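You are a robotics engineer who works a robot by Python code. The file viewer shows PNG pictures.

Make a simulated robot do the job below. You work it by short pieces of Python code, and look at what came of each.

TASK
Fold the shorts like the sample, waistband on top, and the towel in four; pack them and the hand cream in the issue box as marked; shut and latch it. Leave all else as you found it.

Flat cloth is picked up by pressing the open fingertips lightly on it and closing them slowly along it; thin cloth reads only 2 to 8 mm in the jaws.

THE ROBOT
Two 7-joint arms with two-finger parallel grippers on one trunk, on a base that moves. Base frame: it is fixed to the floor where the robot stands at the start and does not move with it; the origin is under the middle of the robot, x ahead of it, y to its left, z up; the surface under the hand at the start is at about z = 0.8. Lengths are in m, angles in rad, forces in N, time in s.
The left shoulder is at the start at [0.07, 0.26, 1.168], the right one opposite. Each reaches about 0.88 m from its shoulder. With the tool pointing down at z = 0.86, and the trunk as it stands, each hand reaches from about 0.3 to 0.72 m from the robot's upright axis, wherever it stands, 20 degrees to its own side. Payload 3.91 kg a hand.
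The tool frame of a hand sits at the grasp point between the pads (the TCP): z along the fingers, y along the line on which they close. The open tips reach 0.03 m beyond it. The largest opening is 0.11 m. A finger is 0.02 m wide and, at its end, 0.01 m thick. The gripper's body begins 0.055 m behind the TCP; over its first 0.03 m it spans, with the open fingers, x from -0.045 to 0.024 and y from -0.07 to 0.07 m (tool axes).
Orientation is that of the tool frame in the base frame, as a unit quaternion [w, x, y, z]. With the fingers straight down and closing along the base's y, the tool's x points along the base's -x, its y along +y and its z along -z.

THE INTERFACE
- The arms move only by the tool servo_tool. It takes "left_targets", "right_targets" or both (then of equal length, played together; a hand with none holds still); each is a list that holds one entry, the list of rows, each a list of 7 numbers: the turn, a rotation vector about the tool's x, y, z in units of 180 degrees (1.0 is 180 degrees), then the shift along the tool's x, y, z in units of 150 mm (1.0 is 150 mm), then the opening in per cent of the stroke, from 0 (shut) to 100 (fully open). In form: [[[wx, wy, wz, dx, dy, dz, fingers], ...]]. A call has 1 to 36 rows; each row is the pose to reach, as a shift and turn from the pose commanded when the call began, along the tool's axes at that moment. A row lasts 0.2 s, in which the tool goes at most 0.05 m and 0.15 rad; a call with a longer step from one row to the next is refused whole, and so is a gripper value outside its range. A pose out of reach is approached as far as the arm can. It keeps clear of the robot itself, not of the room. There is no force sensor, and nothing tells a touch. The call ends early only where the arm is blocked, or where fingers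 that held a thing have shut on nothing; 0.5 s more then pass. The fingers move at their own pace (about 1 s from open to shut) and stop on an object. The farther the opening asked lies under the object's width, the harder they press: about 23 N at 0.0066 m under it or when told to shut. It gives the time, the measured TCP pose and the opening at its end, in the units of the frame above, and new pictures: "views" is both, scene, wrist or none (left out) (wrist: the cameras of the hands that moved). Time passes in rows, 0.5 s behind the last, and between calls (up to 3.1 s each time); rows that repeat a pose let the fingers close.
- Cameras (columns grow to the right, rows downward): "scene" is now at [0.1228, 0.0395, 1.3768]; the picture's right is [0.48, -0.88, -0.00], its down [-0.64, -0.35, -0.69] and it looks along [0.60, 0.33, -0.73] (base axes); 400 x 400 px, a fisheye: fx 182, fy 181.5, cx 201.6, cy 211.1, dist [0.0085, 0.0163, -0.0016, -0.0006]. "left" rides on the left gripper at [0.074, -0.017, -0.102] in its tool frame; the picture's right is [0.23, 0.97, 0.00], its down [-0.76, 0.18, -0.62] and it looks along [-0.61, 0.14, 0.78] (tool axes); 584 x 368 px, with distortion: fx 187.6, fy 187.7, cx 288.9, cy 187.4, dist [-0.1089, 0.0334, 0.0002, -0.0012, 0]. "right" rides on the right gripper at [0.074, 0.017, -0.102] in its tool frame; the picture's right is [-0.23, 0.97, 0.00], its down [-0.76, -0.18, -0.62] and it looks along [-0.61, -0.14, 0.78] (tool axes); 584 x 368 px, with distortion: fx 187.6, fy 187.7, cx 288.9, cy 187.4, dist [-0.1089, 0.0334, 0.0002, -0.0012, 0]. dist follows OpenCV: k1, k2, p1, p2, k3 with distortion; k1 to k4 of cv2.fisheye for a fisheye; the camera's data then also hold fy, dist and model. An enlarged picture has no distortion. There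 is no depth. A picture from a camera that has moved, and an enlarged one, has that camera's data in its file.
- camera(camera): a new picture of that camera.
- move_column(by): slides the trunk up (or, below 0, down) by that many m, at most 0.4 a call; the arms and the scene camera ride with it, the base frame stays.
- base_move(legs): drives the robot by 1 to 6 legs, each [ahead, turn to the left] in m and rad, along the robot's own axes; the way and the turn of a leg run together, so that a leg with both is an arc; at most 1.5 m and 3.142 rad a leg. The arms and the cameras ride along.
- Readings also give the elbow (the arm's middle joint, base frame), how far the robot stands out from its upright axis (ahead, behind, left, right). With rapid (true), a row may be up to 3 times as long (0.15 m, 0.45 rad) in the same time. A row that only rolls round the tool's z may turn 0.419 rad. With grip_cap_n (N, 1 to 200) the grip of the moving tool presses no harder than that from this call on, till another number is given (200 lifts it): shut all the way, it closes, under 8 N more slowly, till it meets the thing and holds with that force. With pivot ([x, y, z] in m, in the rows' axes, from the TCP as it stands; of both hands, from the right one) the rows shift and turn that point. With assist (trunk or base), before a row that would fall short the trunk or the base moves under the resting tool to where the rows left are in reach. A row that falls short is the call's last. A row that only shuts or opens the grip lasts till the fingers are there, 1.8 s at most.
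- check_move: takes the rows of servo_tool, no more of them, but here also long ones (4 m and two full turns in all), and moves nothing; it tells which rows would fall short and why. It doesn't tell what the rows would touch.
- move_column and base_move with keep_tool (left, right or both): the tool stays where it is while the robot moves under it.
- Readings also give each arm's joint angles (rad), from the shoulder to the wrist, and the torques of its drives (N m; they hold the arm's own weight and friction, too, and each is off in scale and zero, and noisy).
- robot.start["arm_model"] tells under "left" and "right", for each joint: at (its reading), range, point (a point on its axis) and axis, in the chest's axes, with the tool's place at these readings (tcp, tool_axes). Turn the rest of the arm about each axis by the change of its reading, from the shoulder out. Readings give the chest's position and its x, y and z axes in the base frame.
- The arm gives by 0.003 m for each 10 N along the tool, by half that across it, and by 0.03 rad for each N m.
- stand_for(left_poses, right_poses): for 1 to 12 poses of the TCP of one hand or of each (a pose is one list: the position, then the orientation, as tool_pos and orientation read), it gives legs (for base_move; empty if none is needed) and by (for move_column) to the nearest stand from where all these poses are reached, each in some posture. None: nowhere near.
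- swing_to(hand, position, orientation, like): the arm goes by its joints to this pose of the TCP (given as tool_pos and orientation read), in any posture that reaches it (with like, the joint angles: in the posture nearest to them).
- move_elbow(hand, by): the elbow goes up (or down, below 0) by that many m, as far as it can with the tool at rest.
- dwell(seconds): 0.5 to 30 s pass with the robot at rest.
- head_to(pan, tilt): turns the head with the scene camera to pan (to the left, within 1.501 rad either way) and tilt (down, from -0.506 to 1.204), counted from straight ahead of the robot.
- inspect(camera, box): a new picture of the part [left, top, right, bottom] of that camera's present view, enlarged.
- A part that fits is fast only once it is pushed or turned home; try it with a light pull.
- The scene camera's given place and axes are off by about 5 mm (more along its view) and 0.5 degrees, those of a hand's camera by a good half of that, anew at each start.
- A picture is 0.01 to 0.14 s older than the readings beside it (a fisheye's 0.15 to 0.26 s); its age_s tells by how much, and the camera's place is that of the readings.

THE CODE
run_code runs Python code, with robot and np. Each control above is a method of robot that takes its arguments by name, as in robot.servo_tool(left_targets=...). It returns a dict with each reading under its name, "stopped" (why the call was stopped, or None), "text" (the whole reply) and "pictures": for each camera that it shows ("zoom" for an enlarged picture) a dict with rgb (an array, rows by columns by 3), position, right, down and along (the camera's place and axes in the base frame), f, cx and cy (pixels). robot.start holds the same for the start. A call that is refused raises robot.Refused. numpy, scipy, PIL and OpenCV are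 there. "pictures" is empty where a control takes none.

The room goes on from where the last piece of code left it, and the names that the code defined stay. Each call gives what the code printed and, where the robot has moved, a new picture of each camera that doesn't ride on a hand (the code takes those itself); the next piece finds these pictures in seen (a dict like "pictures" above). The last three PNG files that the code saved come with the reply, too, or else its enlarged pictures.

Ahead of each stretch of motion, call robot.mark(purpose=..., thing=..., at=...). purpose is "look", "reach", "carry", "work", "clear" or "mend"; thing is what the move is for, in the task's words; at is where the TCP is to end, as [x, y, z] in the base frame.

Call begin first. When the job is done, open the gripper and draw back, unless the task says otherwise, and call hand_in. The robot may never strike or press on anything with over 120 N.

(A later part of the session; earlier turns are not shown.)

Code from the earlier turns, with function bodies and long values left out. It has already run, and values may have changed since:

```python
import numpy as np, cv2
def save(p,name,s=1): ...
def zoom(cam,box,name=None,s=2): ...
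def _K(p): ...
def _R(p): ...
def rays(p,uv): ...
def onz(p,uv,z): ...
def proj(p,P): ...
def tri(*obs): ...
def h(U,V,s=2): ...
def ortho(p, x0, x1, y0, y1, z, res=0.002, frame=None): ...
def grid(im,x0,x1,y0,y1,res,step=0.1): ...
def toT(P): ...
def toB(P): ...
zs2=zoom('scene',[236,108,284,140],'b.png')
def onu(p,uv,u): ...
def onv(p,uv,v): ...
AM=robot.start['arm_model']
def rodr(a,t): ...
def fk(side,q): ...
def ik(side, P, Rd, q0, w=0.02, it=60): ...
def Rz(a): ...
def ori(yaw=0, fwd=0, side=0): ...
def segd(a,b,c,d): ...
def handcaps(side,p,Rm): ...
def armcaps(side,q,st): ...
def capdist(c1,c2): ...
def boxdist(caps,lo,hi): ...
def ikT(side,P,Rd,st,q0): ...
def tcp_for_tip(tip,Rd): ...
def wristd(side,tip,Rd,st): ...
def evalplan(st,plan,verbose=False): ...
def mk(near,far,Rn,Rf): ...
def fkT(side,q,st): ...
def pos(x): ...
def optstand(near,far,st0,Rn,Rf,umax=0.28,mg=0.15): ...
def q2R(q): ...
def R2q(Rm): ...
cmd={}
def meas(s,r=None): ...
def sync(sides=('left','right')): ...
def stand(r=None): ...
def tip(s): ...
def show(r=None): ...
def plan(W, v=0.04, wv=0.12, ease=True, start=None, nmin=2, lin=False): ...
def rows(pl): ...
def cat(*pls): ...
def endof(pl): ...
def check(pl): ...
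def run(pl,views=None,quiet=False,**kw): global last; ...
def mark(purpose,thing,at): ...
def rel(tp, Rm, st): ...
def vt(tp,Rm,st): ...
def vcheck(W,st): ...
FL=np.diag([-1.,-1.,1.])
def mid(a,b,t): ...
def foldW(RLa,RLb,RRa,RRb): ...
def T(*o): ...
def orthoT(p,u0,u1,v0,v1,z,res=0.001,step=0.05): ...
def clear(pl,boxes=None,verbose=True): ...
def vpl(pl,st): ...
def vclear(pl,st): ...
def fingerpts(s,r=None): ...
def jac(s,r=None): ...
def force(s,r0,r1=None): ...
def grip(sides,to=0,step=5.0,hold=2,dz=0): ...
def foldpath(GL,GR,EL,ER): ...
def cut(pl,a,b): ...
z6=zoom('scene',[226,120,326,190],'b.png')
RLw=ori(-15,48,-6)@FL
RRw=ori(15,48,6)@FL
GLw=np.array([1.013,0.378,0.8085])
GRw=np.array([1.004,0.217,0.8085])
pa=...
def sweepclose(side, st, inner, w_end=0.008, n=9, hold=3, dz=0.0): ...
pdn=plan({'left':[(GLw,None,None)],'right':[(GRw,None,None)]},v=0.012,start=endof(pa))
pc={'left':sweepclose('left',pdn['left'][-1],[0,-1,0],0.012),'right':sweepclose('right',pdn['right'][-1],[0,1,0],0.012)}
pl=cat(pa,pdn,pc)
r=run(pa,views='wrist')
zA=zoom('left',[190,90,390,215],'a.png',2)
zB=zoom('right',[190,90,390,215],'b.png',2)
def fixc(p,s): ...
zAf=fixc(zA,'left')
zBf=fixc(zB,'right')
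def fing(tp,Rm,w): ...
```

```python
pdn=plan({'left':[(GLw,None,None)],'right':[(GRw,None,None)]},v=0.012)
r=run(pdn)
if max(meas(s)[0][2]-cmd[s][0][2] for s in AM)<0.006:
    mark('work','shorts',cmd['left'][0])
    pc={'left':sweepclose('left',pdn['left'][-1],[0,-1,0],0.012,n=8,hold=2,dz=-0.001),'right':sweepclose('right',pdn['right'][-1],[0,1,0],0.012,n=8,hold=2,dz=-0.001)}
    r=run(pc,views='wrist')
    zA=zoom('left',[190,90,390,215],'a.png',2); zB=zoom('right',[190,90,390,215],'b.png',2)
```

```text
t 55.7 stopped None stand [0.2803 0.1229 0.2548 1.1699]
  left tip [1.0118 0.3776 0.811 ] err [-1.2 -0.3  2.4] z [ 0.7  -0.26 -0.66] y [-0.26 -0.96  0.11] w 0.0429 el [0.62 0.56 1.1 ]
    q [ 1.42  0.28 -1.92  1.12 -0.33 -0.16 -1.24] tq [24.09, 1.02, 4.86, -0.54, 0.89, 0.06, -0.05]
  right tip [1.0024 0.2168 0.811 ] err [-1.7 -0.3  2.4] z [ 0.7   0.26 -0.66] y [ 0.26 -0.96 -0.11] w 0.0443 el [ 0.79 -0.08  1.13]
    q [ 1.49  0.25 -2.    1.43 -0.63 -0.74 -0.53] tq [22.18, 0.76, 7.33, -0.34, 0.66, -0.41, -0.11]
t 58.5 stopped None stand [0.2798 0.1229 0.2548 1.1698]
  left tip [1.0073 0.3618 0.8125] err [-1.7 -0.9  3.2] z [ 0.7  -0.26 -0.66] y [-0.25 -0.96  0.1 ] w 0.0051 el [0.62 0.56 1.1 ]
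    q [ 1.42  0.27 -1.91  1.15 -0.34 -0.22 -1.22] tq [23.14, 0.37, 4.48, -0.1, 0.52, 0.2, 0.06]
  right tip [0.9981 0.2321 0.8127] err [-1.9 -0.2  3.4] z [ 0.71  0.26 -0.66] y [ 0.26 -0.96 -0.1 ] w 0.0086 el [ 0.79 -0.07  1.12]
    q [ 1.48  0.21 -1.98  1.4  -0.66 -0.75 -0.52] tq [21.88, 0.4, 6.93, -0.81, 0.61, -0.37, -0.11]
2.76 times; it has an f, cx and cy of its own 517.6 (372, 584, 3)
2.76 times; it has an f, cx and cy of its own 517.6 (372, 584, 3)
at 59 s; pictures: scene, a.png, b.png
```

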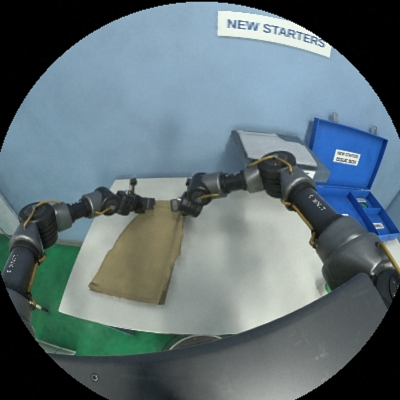

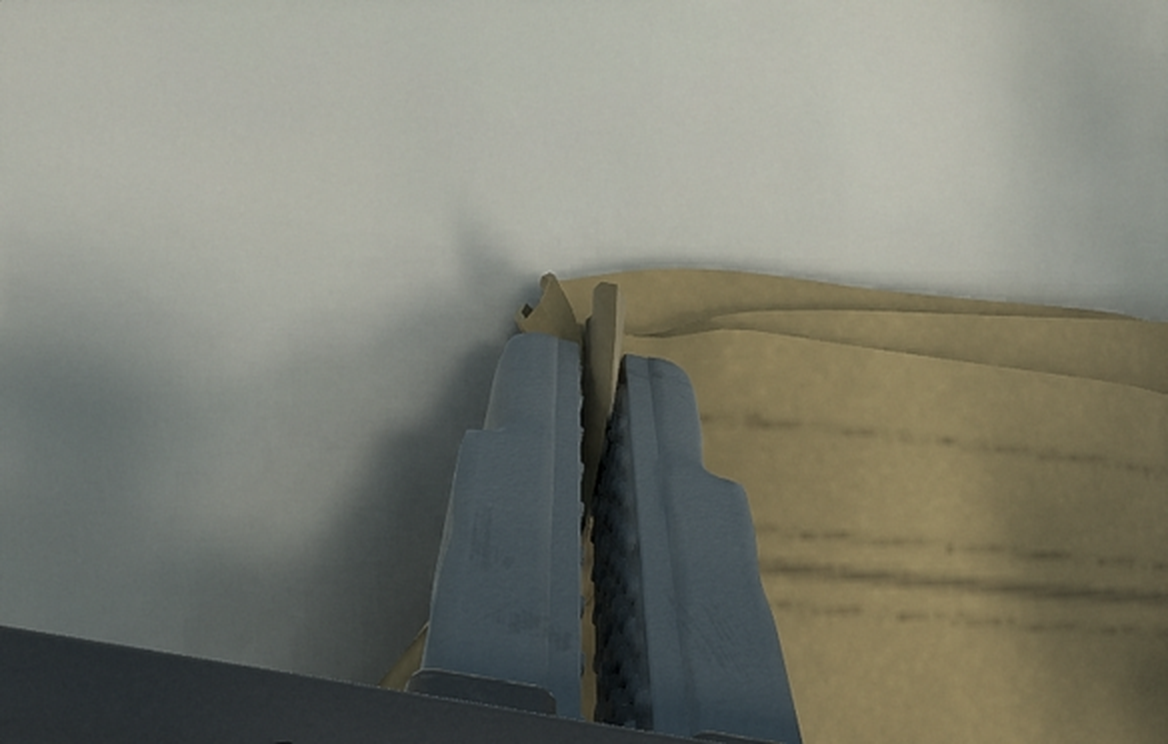

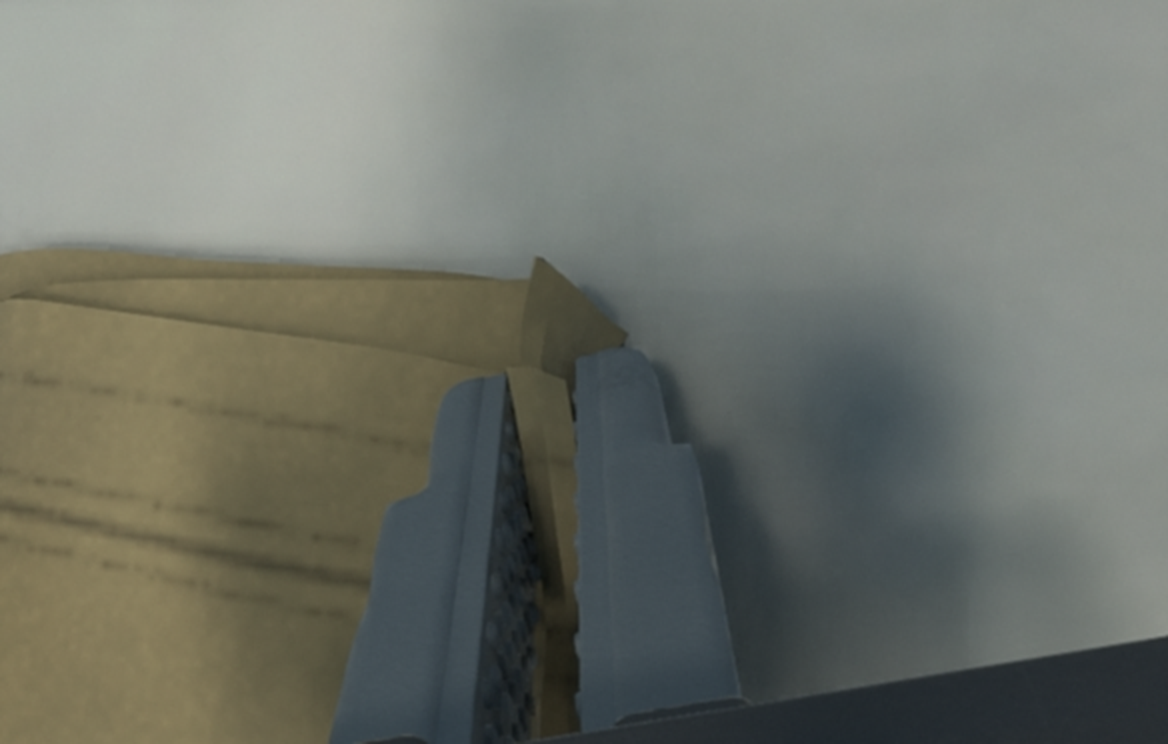

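```python
def ctip(s): return cmd[s][0]+0.03*cmd[s][1][:,2]
tl,tr=ctip('left'),ctip('right')
pl=plan({'left':[(tl+[-0.008,0.002,0.03],None,None),(tl+[-0.04,0.008,0.08],None,None)],'right':[(tr+[-0.008,0.002,0.03],None,None),(tr+[-0.04,0.008,0.08],None,None)]},v=0.025)
r=run(pl,views='wrist'); save(r['pictures']['left'],'a.png',2); save(r['pictures']['right'],'b.png',2)
z4=zoom('scene',[105,165,215,255],'c.png')
```

```text
t 60.1 stopped None stand [0.2812 0.1233 0.2548 1.1689]
  left tip [0.9677 0.3701 0.8897] err [-1.2 -0.6  0.6] z [ 0.7  -0.26 -0.67] y [-0.25 -0.96  0.1 ] w 0.0049 el [0.6  0.6  1.16]
    q [ 1.56  0.41 -1.86  1.48 -0.5  -0.32 -1.1 ] tq [27.3, 1.42, 8.03, -1.06, 1.47, -0.31, 0.07]
  right tip [0.9587 0.2403 0.8903] err [-1.3 -0.   1. ] z [ 0.7   0.26 -0.66] y [ 0.26 -0.96 -0.1 ] w 0.0084 el [ 0.79 -0.06  1.17]
    q [ 1.61  0.21 -1.86  1.61 -1.01 -0.79 -0.24] tq [23.46, 0.82, 8.39, -0.72, 0.41, -0.95, -0.05]
3.26 times; it has an f, cx and cy of its own 593.9 (400, 400, 3)
at 60 s; pictures: scene, a.png, b.png, c.png
```

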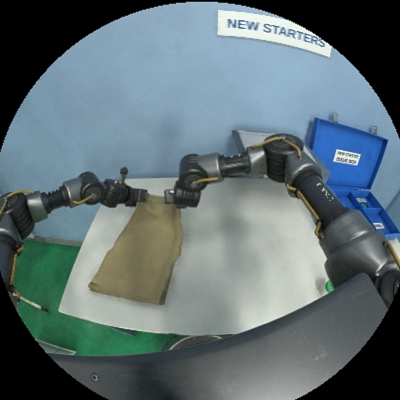

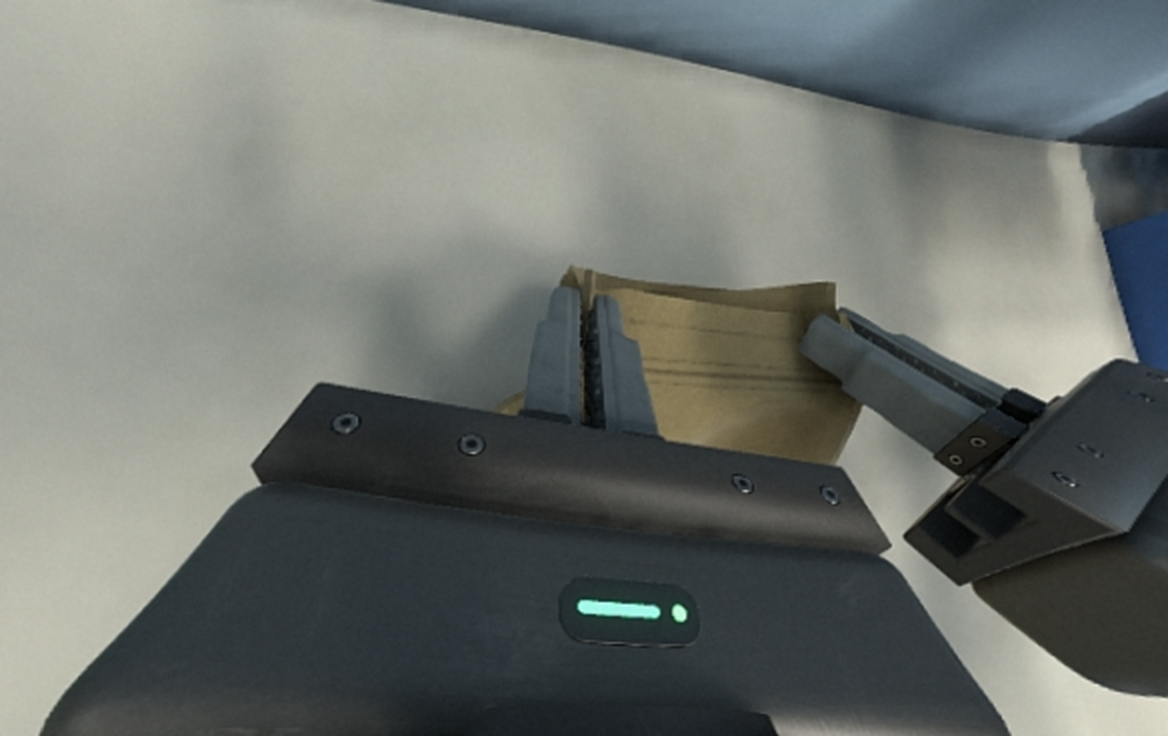

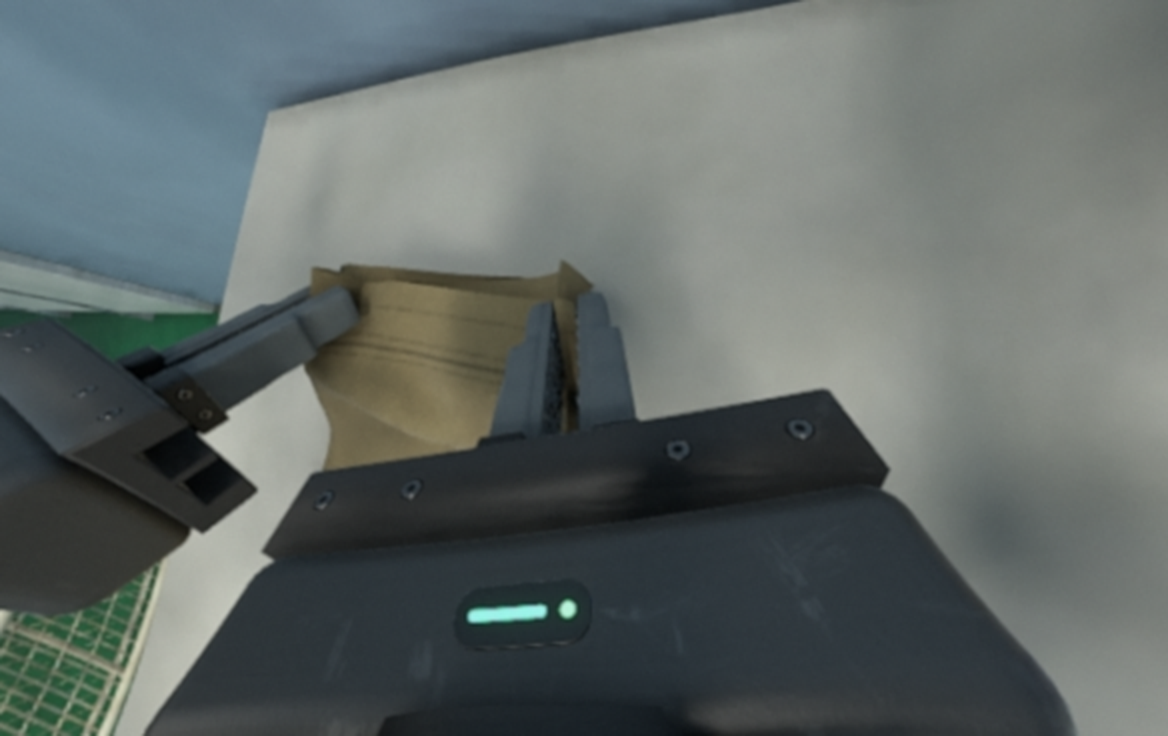

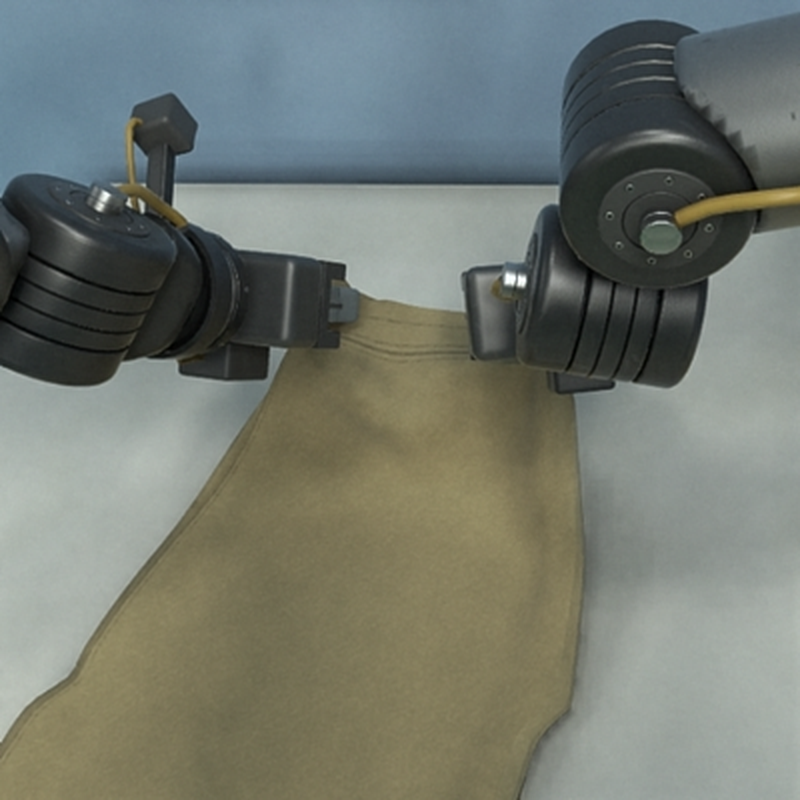

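```python
RLw2=ori(-15,42,-8)@FL; RRw2=ori(15,42,8)@FL
pl=plan({'left':[((0.925,0.385,0.935),None,None),((0.878,0.400,0.962),RLw2,None)],'right':[((0.917,0.255,0.935),None,None),((0.872,0.270,0.962),RRw2,None)]},v=0.03)
st2=stand()+[-0.175*np.cos(0.255),-0.175*np.sin(0.255),0,0]
sh=np.r_[(st2-stand())[:2],0]
stt={s:(pl[s][-1][0]+sh,pl[s][-1][1],0) for s in AM}
RLw3=ori(-15,35,-10)@FL; RRw3=ori(15,35,10)@FL
p2=plan({'left':[((0.655,0.372,0.912),None,None),((0.594,0.382,0.843),RLw3,None),((0.53,0.382,0.835),None,30)],'right':[((0.652,0.242,0.912),None,None),((0.592,0.252,0.843),RRw3,None),((0.53,0.252,0.835),None,30)]},v=0.03,start=stt)
r=check(cat(pl,vpl(p2,st2)))
if 'every row' in r['text']:
    mark('work','shorts',[0.6,0.38,0.86])
    run(pl,quiet=True)
    last=robot.base_move(legs=[[-0.175,0.0]]); sync(); show()
    z4=zoom('scene',[95,165,215,285],'a.png')
```

```text
17 rows: every row is in reach
t 64.0 stopped None stand [0.1092 0.0784 0.2554 1.1678]
  left tip [0.7054 0.3552 0.9636] err [0. 0. 0.] z [ 0.62 -0.27 -0.73] y [-0.25 -0.96  0.14] w 0.0049 el [0.38 0.62 1.23]
    q [ 1.77  0.61 -1.83  1.83 -0.74 -0.27 -0.87] tq [23.48, -0.1, 7.55, -1.33, 1.25, -0.57, 0.03]
  right tip [0.6992 0.225  0.9641] err [0. 0. 0.] z [ 0.62  0.27 -0.73] y [ 0.25 -0.96 -0.14] w 0.0084 el [ 0.6  -0.06  1.27]
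    q [ 1.88  0.06 -1.88  1.82 -1.23 -0.52  0.23] tq [21.73, 2.21, 7.45, -2.14, -0.33, -0.97, -0.03]
2.81 times; it has an f, cx and cy of its own 512.3 (400, 400, 3)
at 64 s; pictures: scene, a.png
```

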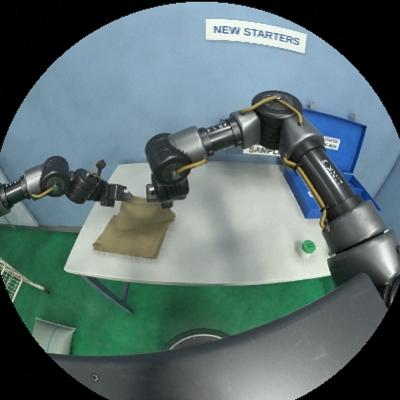

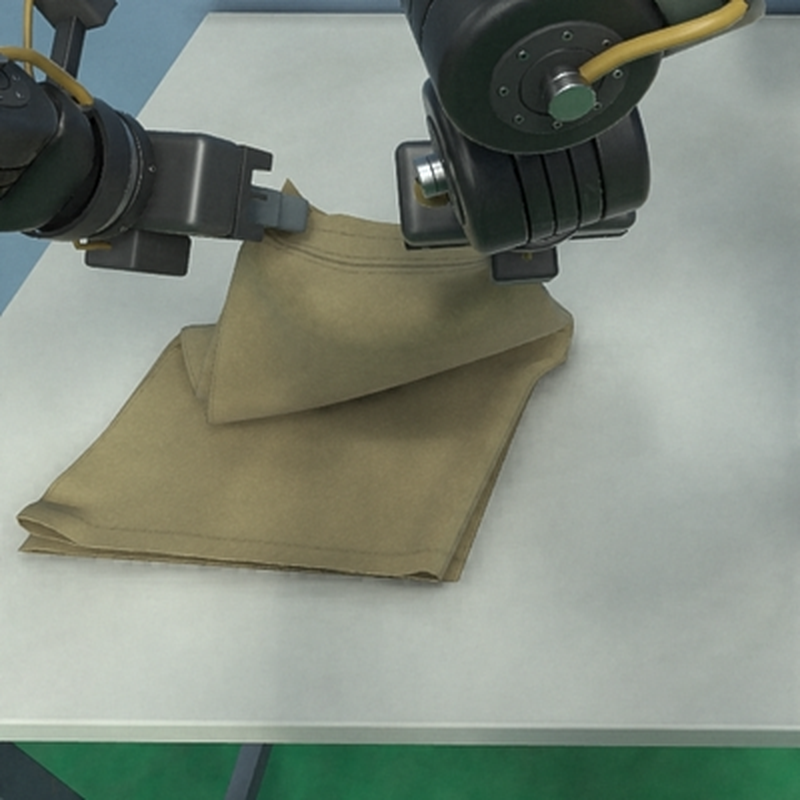

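```python
L5=robot.camera(camera='left')['pictures']['left']; R5=robot.camera(camera='right')['pictures']['right']; save(L5,'a.png',2); save(R5,'b.png',2)
save(orthoT(z4,0.44,1.0,0.1,0.66,0.806),'c.png')
for z in (0.82,0.85,0.88): print(toT(onz(z4,[h(210,423),h(570,320),h(184,328)],z)))
```

```text
[[0.6665 0.4405 0.82  ]
 [0.7634 0.2064 0.82  ]
 [0.7538 0.4904 0.82  ]]
[[0.6438 0.4217 0.85  ]
 [0.7354 0.2002 0.85  ]
 [0.7263 0.469  0.85  ]]
[[0.621  0.403  0.88  ]
 [0.7074 0.1941 0.88  ]
 [0.6989 0.4476 0.88  ]]
at 68 s; pictures: a.png, b.png, c.png
```

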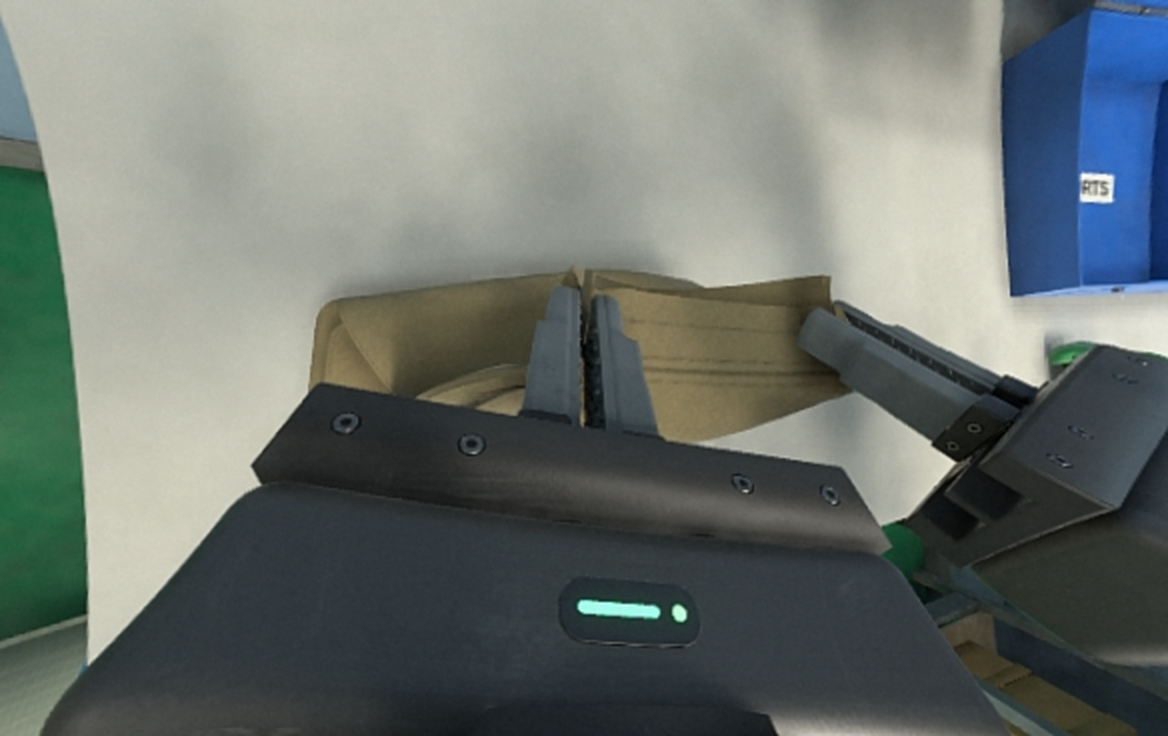

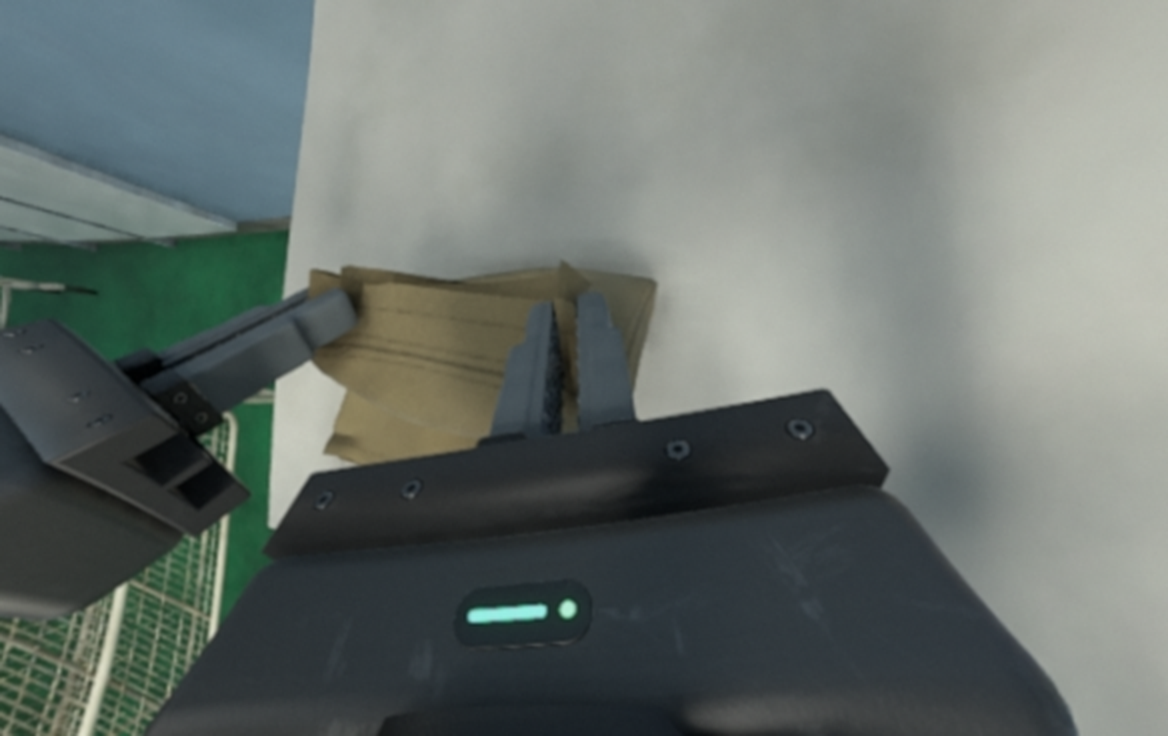

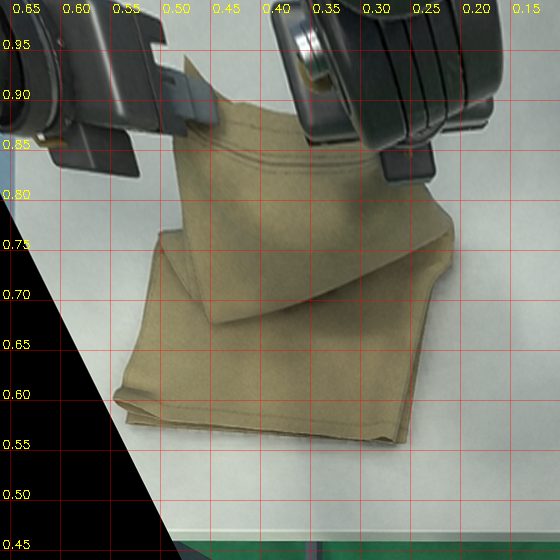

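```python
print(toT(onz(fixc(L5,'left'),[h(325,303),h(450,284),h(600,270),h(690,284)],0.812))); print(toT(onz(fixc(R5,'right'),[h(655,281),h(560,268),h(470,279)],0.812)))
p2=plan({'left':[((0.660,0.370,0.925),None,None),((0.603,0.381,0.856),RLw3,None)],'right':[((0.655,0.240,0.925),None,None),((0.599,0.251,0.856),RRw3,None)]},v=0.025)
r=check(p2)
if 'every row' in r['text']:
    r=run(p2,views='wrist'); L5=r['pictures']['left']; R5=r['pictures']['right']; save(L5,'a.png',2); save(R5,'b.png',2)
    z4=zoom('scene',[80,185,200,285],'c.png')
```

```text
[[0.7489 0.4983 0.812 ]
 [0.7602 0.4108 0.812 ]
 [0.7709 0.289  0.812 ]
 [0.7593 0.2014 0.812 ]]
[[0.7581 0.2092 0.812 ]
 [0.7685 0.2891 0.812 ]
 [0.7597 0.3757 0.812 ]]
8 rows: every row is in reach
t 71.0 stopped None stand [0.1111 0.0789 0.2552 1.1683]
  left tip [0.6044 0.3811 0.8552] err [ 1.5  0.1 -0.8] z [ 0.52 -0.28 -0.81] y [-0.26 -0.95  0.17] w 0.0049 el [0.33 0.66 1.17]
    q [ 1.61  0.77 -1.92  2.04 -0.67 -0.38 -0.94] tq [20.61, 0.72, 7.58, 0.67, 1.09, -0.22, -0.04]
  right tip [0.6004 0.251  0.855 ] err [ 1.4 -0.1 -1. ] z [ 0.52  0.29 -0.81] y [ 0.26 -0.95 -0.18] w 0.0084 el [0.58 0.01 1.21]
    q [ 1.73 -0.12 -1.99  1.89 -1.22 -0.61  0.5 ] tq [20.21, 2.21, 7.51, -1.02, -0.33, -0.64, -0.08]
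2.66 times; it has an f, cx and cy of its own 484.1 (400, 400, 3)
at 71 s; pictures: scene, a.png, b.png, c.png
```

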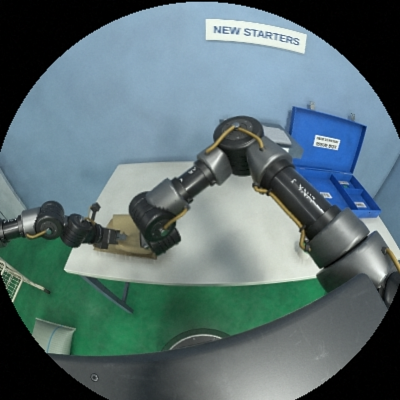

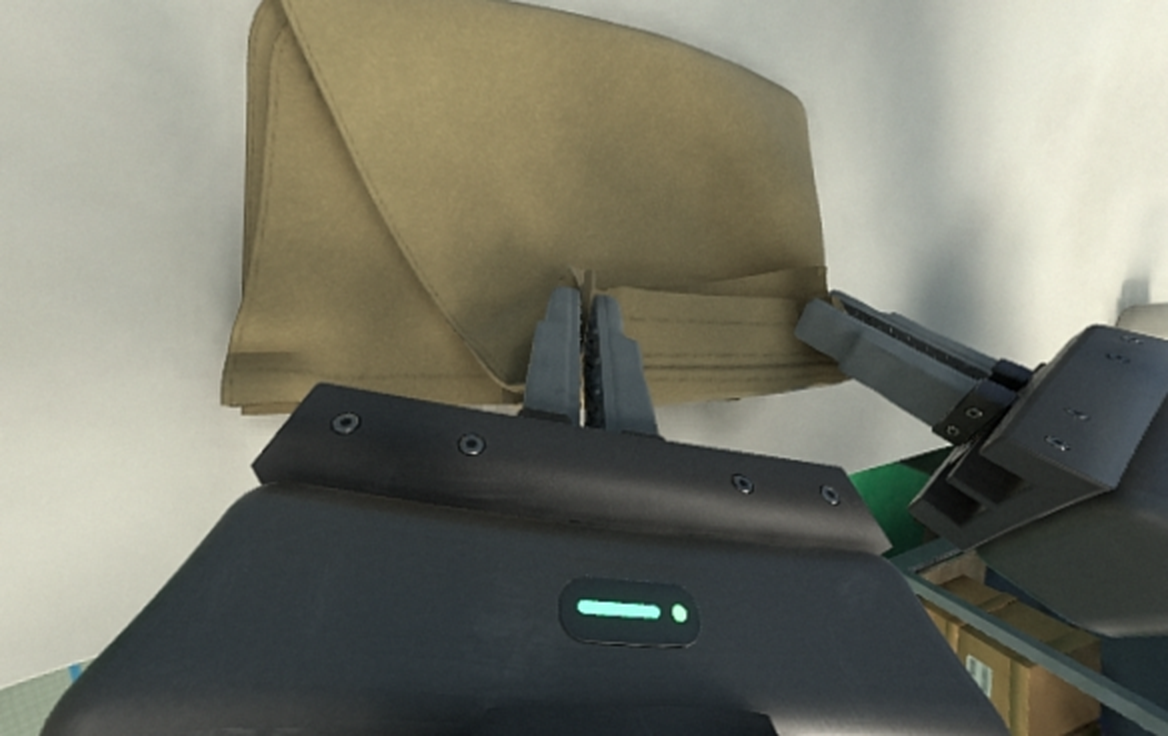

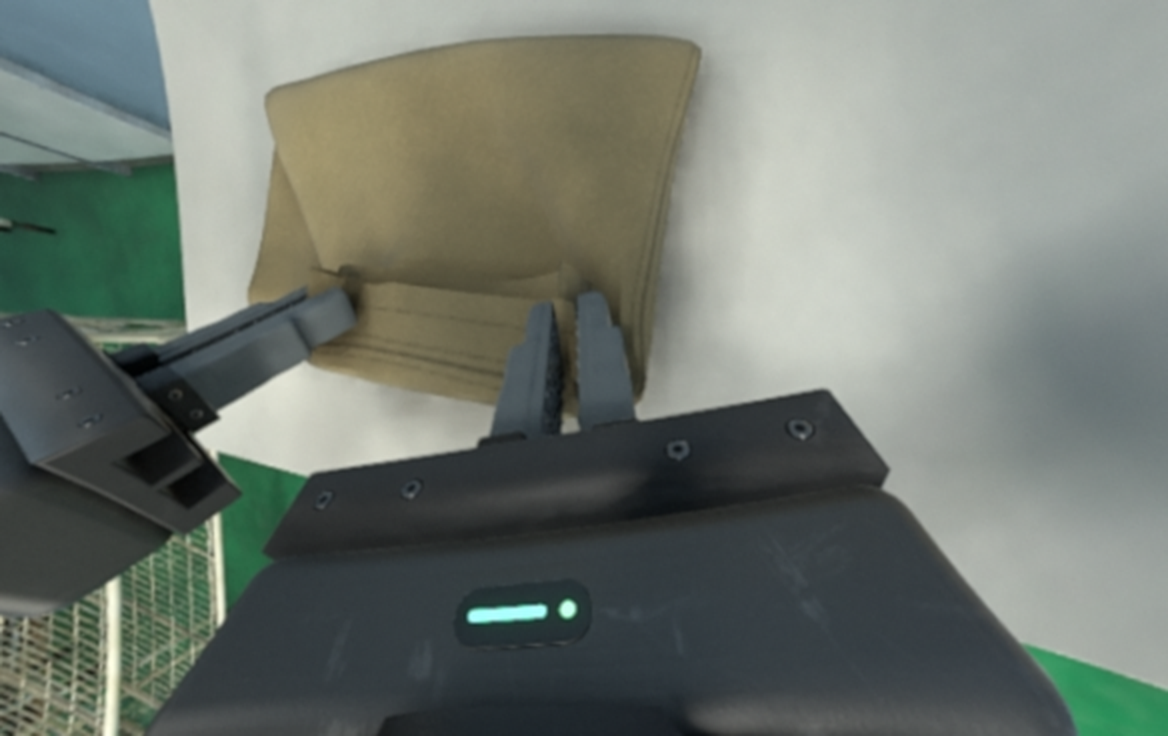

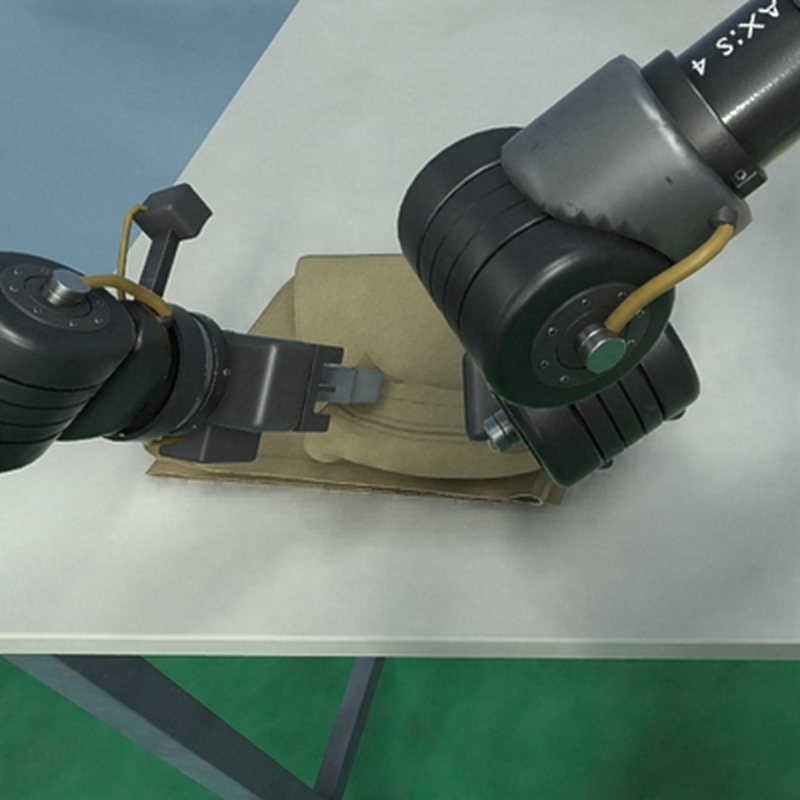

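```python
print(toT(onz(fixc(R5,'right'),[h(697,43),h(560,36),h(400,57),h(267,95)],0.815)))
for f in (55,50,45,40):
    RL4=ori(-15,f,-10)@FL; RR4=ori(15,f,10)@FL
    p1=plan({'left':[((0.574,0.382,0.842),RL4,None)],'right':[((0.571,0.252,0.842),RR4,None)]},v=0.02)
    po={s:[(p1[s][-1][0],p1[s][-1][1],30.)] for s in AM}
    p3=plan({'left':[((0.545,0.386,0.83),None,None),((0.505,0.39,0.835),ori(-15,f-8,-10)@FL,None),((0.51,0.42,0.92),ori(-10,25,-5)@FL,40)],
             'right':[((0.542,0.248,0.83),None,None),((0.502,0.244,0.835),ori(15,f-8,10)@FL,None),((0.52,0.12,0.92),ori(10,25,5)@FL,40)]},v=0.028,start=endof(po))
    pl=cat(p1,po,p3); r=check(pl)
    if 'every row' in r['text']: break
if 'every row' in r['text']:
    run(p1,quiet=True)
    mark('clear','shorts',pl['left'][-1][0])
    r=run(cat(po,p3),views='wrist'); L5=r['pictures']['left']; save(L5,'a.png',2)
    z4=zoom('scene',[80,190,190,285],'b.png'); save(orthoT(z4,0.44,0.85,0.1,0.66,0.808,0.0007),'c.png')
```

```text
[[0.7336 0.2116 0.815 ]
 [0.7472 0.28   0.815 ]
 [0.7541 0.3828 0.815 ]
 [0.7497 0.5008 0.815 ]]
17 rows: right hand would fall short: row 4, 5, 6, 7, 8, 9, 10, 11 (row 4: joint 2, 5 at its end (1 is at the shoulder); short by 0.008 m and 0.052 rad; another posture of the arm reaches the last pose; with assist the robot looks for a place from which the rows are in reach)
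17 rows: right hand would fall short: row 5, 6, 7, 8, 9, 10 (row 5: joint 2, 5 at its end (1 is at the shoulder); short by 0.003 m and 0.017 rad; another posture of the arm reaches the last pose; with assist the robot looks for a place from which the rows are in reach)
16 rows: right hand would fall short: row 8 (row 8: joint 2, 5 at its end (1 is at the shoulder); short by 0.015 m and 0.017 rad; another posture of the arm reaches the last pose; with assist the robot looks for a place from which the rows are in reach)
16 rows: every row is in reach
t 75.8 stopped None stand [0.1111 0.0789 0.2552 1.1677]
  left tip [0.5115 0.42   0.919 ] err [ 1.5  0.  -1. ] z [ 0.4  -0.15 -0.9 ] y [-0.17 -0.98  0.09] w 0.0448 el [0.3  0.67 1.25]
    q [ 1.92  0.85 -1.98  2.35 -1.01 -0.27 -0.55] tq [16.58, -2.22, 6.12, -0.94, 0.66, -0.44, 0.02]
  right tip [0.5217 0.1203 0.9193] err [ 1.7  0.2 -0.7] z [ 0.4   0.15 -0.9 ] y [ 0.18 -0.98 -0.09] w 0.0443 el [ 0.55 -0.02  1.34]
    q [ 2.09 -0.08 -2.03  2.43 -1.16 -0.32  0.96] tq [15.48, 3.39, 5.07, -1.4, -0.72, -0.41, -0.05]
2.85 times; it has an f, cx and cy of its own 519.0 (400, 400, 3)
at 76 s; pictures: scene, a.png, b.png, c.png
```

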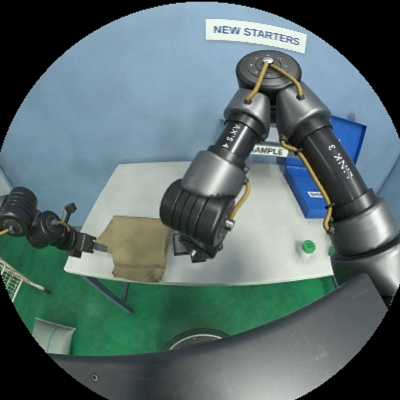

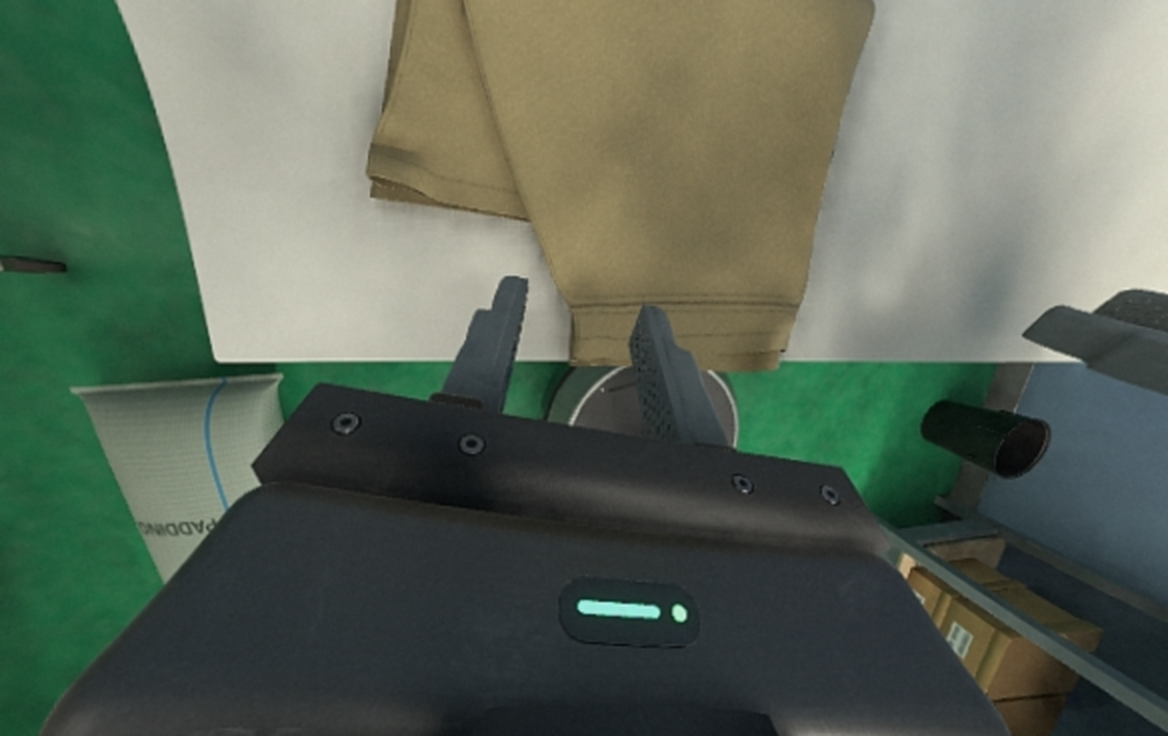

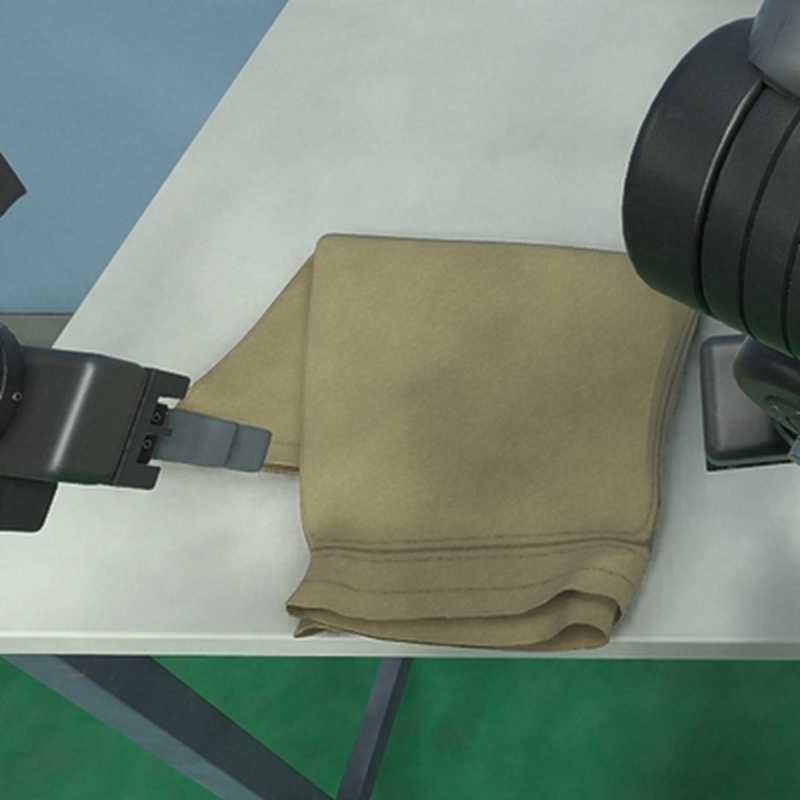

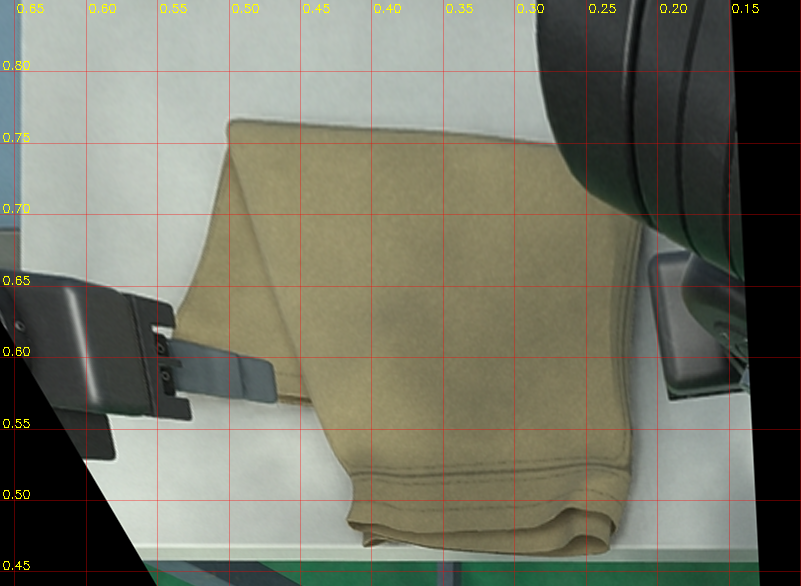

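```python
L5f=fixc(L5,'left')
for z in (0.804,0.815): print(toT(onz(L5f,[h(569,303),h(571,358),h(803,303),h(787,350),h(690,368),h(527,220),h(371,197)],z))[:,:2].round(4).tolist())
print(T((L5f,h(569,303)),(z4,h(312,552))),T((L5f,h(803,303)),(z4,h(651,548))))
RLv=ori(-12,30,-7)@FL; RRv=ori(12,30,7)@FL
def tip_for_outer(P,Rm,w,outer):
    # P: where the lowest inner corner of the finger on side 'outer' is to be
    y=Rm[:,1]*np.sign(Rm[:,1]@np.array(outer,float)); x=Rm[:,0]*np.sign(Rm[2,0]); return np.array(P,float)-y*w/2+0.01*x
GLv=tip_for_outer([0.499,0.418,0.7988],RLv,0.044,[0,1,0]); GRv=tip_for_outer([0.505,0.214,0.7988],RRv,0.044,[0,-1,0]); print(GLv,GRv)
pa=plan({'left':[(GLv+[0,0.003,0.04],RLv,40),(GLv,None,40)],'right':[(GRv+[0,-0.012,0.045],RRv,40),(GRv,None,40)]},v=0.025)
pc={'left':sweepclose('left',pa['left'][-1],[0,-1,0],0.012,n=8,hold=2,dz=-0.001),'right':sweepclose('right',pa['right'][-1],[0,1,0],0.012,n=8,hold=2,dz=-0.001)}
tl=pc['left'][-1][0]+.03*RLv[:,2]; tr=pc['right'][-1][0]+.03*RRv[:,2]; print(tl,tr)
pu=plan({'left':[(tl+[0.03,-0.002,0.06],None,None),(tl+[0.16,-0.008,0.19],None,None),(tl+[0.30,-0.014,0.20],None,None)],'right':[(tr+[0.03,-0.002,0.06],None,None),(tr+[0.16,-0.008,0.19],None,None),(tr+[0.30,-0.014,0.20],None,None)]},v=0.035,start=endof(pc))
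check(cat(pa,pc,pu))
```

```text
[[0.5087, 0.4085], [0.4691, 0.4057], [0.5161, 0.2125], [0.4763, 0.2209], [0.461, 0.3101], [0.5629, 0.4385], [0.5729, 0.5364]]
[[0.5095, 0.4103], [0.4715, 0.4076], [0.5165, 0.2224], [0.4784, 0.2305], [0.4638, 0.3159], [0.5614, 0.4391], [0.571, 0.5329]]
(array([0.5107, 0.4098, 0.8172]), [0.0014, 0.0014]) (array([0.5172, 0.2181, 0.8111]), [0.001, 0.001])
[0.5031 0.3954 0.8064] [0.5091 0.2366 0.8064]
[0.4998 0.3799 0.8074] [0.5058 0.2521 0.8074]
34 rows: every row is in reach
at 76 s; pictures: scene
```

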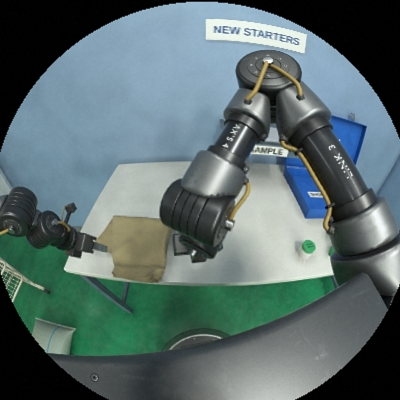

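```python
GLv=tip_for_outer([0.494,0.417,0.7988],RLv,0.044,[0,1,0]); GRv=tip_for_outer([0.504,0.213,0.7988],RRv,0.044,[0,-1,0])
pa=plan({'left':[(GLv+[0,0.003,0.04],RLv,40),(GLv,None,40)],'right':[(GRv+[0,-0.012,0.045],RRv,40),(GRv,None,40)]},v=0.025)
pc={'left':sweepclose('left',pa['left'][-1],[0,-1,0],0.012,n=8,hold=2,dz=-0.001),'right':sweepclose('right',pa['right'][-1],[0,1,0],0.012,n=8,hold=2,dz=-0.001)}
mark('mend','shorts',pa['left'][-1][0])
r=run(cat(pa,pc),views='wrist')
zA=zoom('left',[190,90,390,215],'a.png',1.5); zB=zoom('right',[190,90,390,215],'b.png',1.5)
```

```text
t 85.1 stopped None stand [0.11   0.0784 0.2552 1.1658]
  left tip [0.4965 0.3793 0.8098] err [1.7 0.5 2.4] z [ 0.47 -0.21 -0.86] y [-0.21 -0.97  0.12] w 0.0095 el [0.32 0.67 1.15]
    q [ 1.55  0.82 -2.01  2.33 -0.76 -0.66 -0.78] tq [14.24, 1.2, 3.83, 1.86, 0.13, 0.24, -0.02]
  right tip [0.5053 0.2506 0.8096] err [ 0.5 -0.6  2.1] z [ 0.47  0.21 -0.86] y [ 0.21 -0.97 -0.12] w 0.007 el [0.53 0.09 1.21]
    q [ 1.75 -0.4  -2.11  1.94 -1.25 -0.51  0.87] tq [13.56, 2.21, 5.14, -0.47, 0.2, -0.11, -0.08]
2.76 times; it has an f, cx and cy of its own 517.6 (372, 584, 3)
2.76 times; it has an f, cx and cy of its own 517.6 (372, 584, 3)
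at 85 s; pictures: scene, a.png, b.png
```

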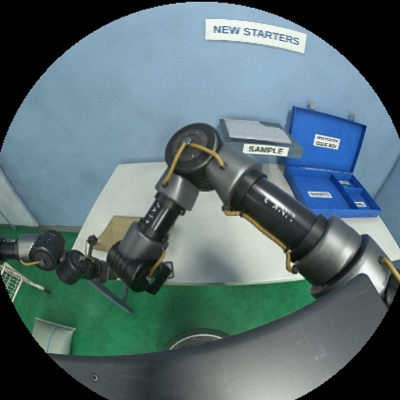

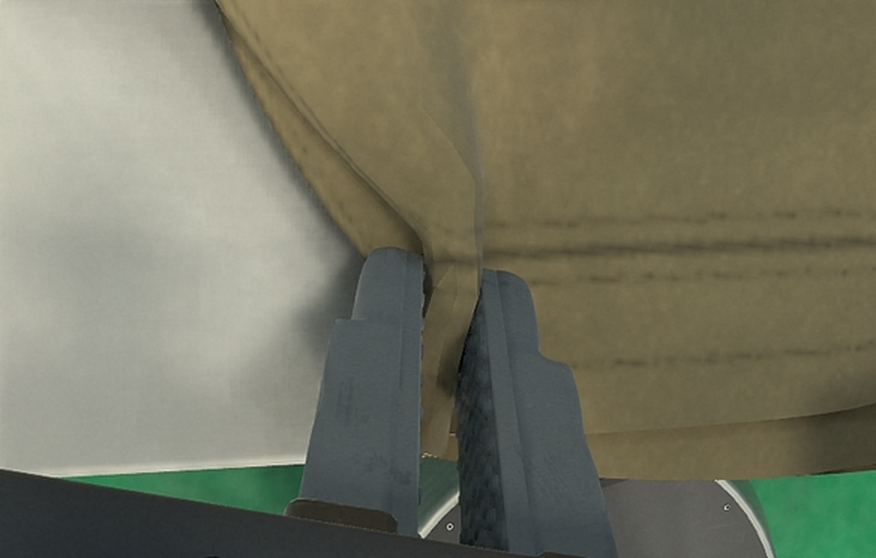

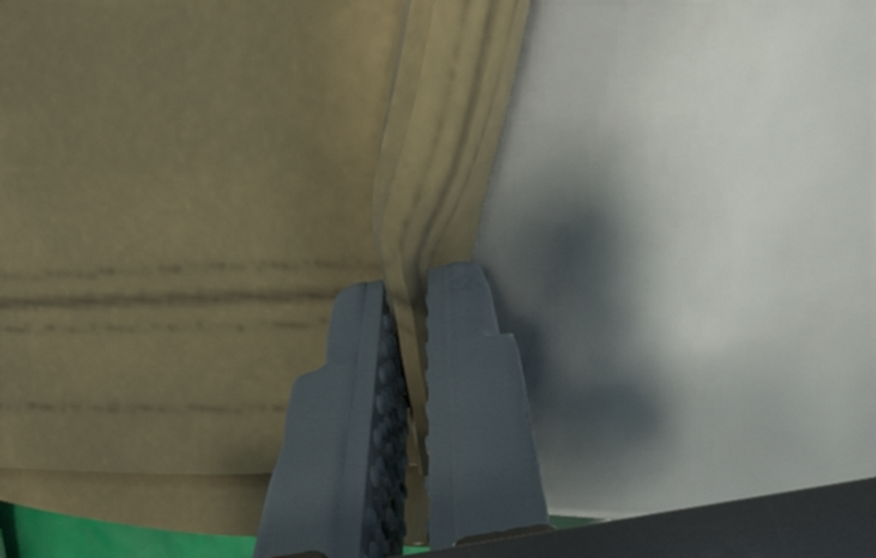

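```python
tl,tr=ctip('left'),ctip('right')
def both(offs,RLs=None,RRs=None):
    return {'left':[(tl+o,None if RLs is None else RLs[i],None) for i,o in enumerate(offs)],'right':[(tr+o,None if RRs is None else RRs[i],None) for i,o in enumerate(offs)]}
pu=plan(both(np.array([[0.025,-0.001,0.06],[0.13,-0.005,0.175],[0.26,-0.012,0.22],[0.345,-0.015,0.178]])),v=0.035)
r=check(pu)
if 'every row' in r['text']:
    r=run(pu,views='wrist'); L5=r['pictures']['left']; R5=r['pictures']['right']; save(L5,'a.png',2); save(R5,'b.png',2)
    z4=zoom('scene',[80,160,200,285],'c.png')
```

```text
16 rows: every row is in reach
t 88.8 stopped None stand [0.1109 0.079  0.2552 1.1676]
  left tip [0.8416 0.3638 0.984 ] err [ 1.9 -0.1 -1.4] z [ 0.47 -0.21 -0.86] y [-0.21 -0.97  0.12] w 0.0089 el [0.46 0.47 1.25]
    q [ 1.82  0.14 -1.98  0.87 -0.87  0.35 -1.08] tq [28.83, 1.25, 4.11, -3.38, 1.19, -0.34, 0.09]
  right tip [0.8507 0.2369 0.9837] err [ 1.   0.7 -1.7] z [ 0.47  0.21 -0.86] y [ 0.21 -0.97 -0.12] w 0.0049 el [ 0.58 -0.02  1.27]
    q [ 1.9  -0.05 -2.1   0.99 -0.95  0.13 -0.34] tq [27.34, 3.29, 5.89, -4.4, 0.54, -0.88, -0.02]
2.59 times; it has an f, cx and cy of its own 471.4 (400, 400, 3)
at 89 s; pictures: scene, a.png, b.png, c.png
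```

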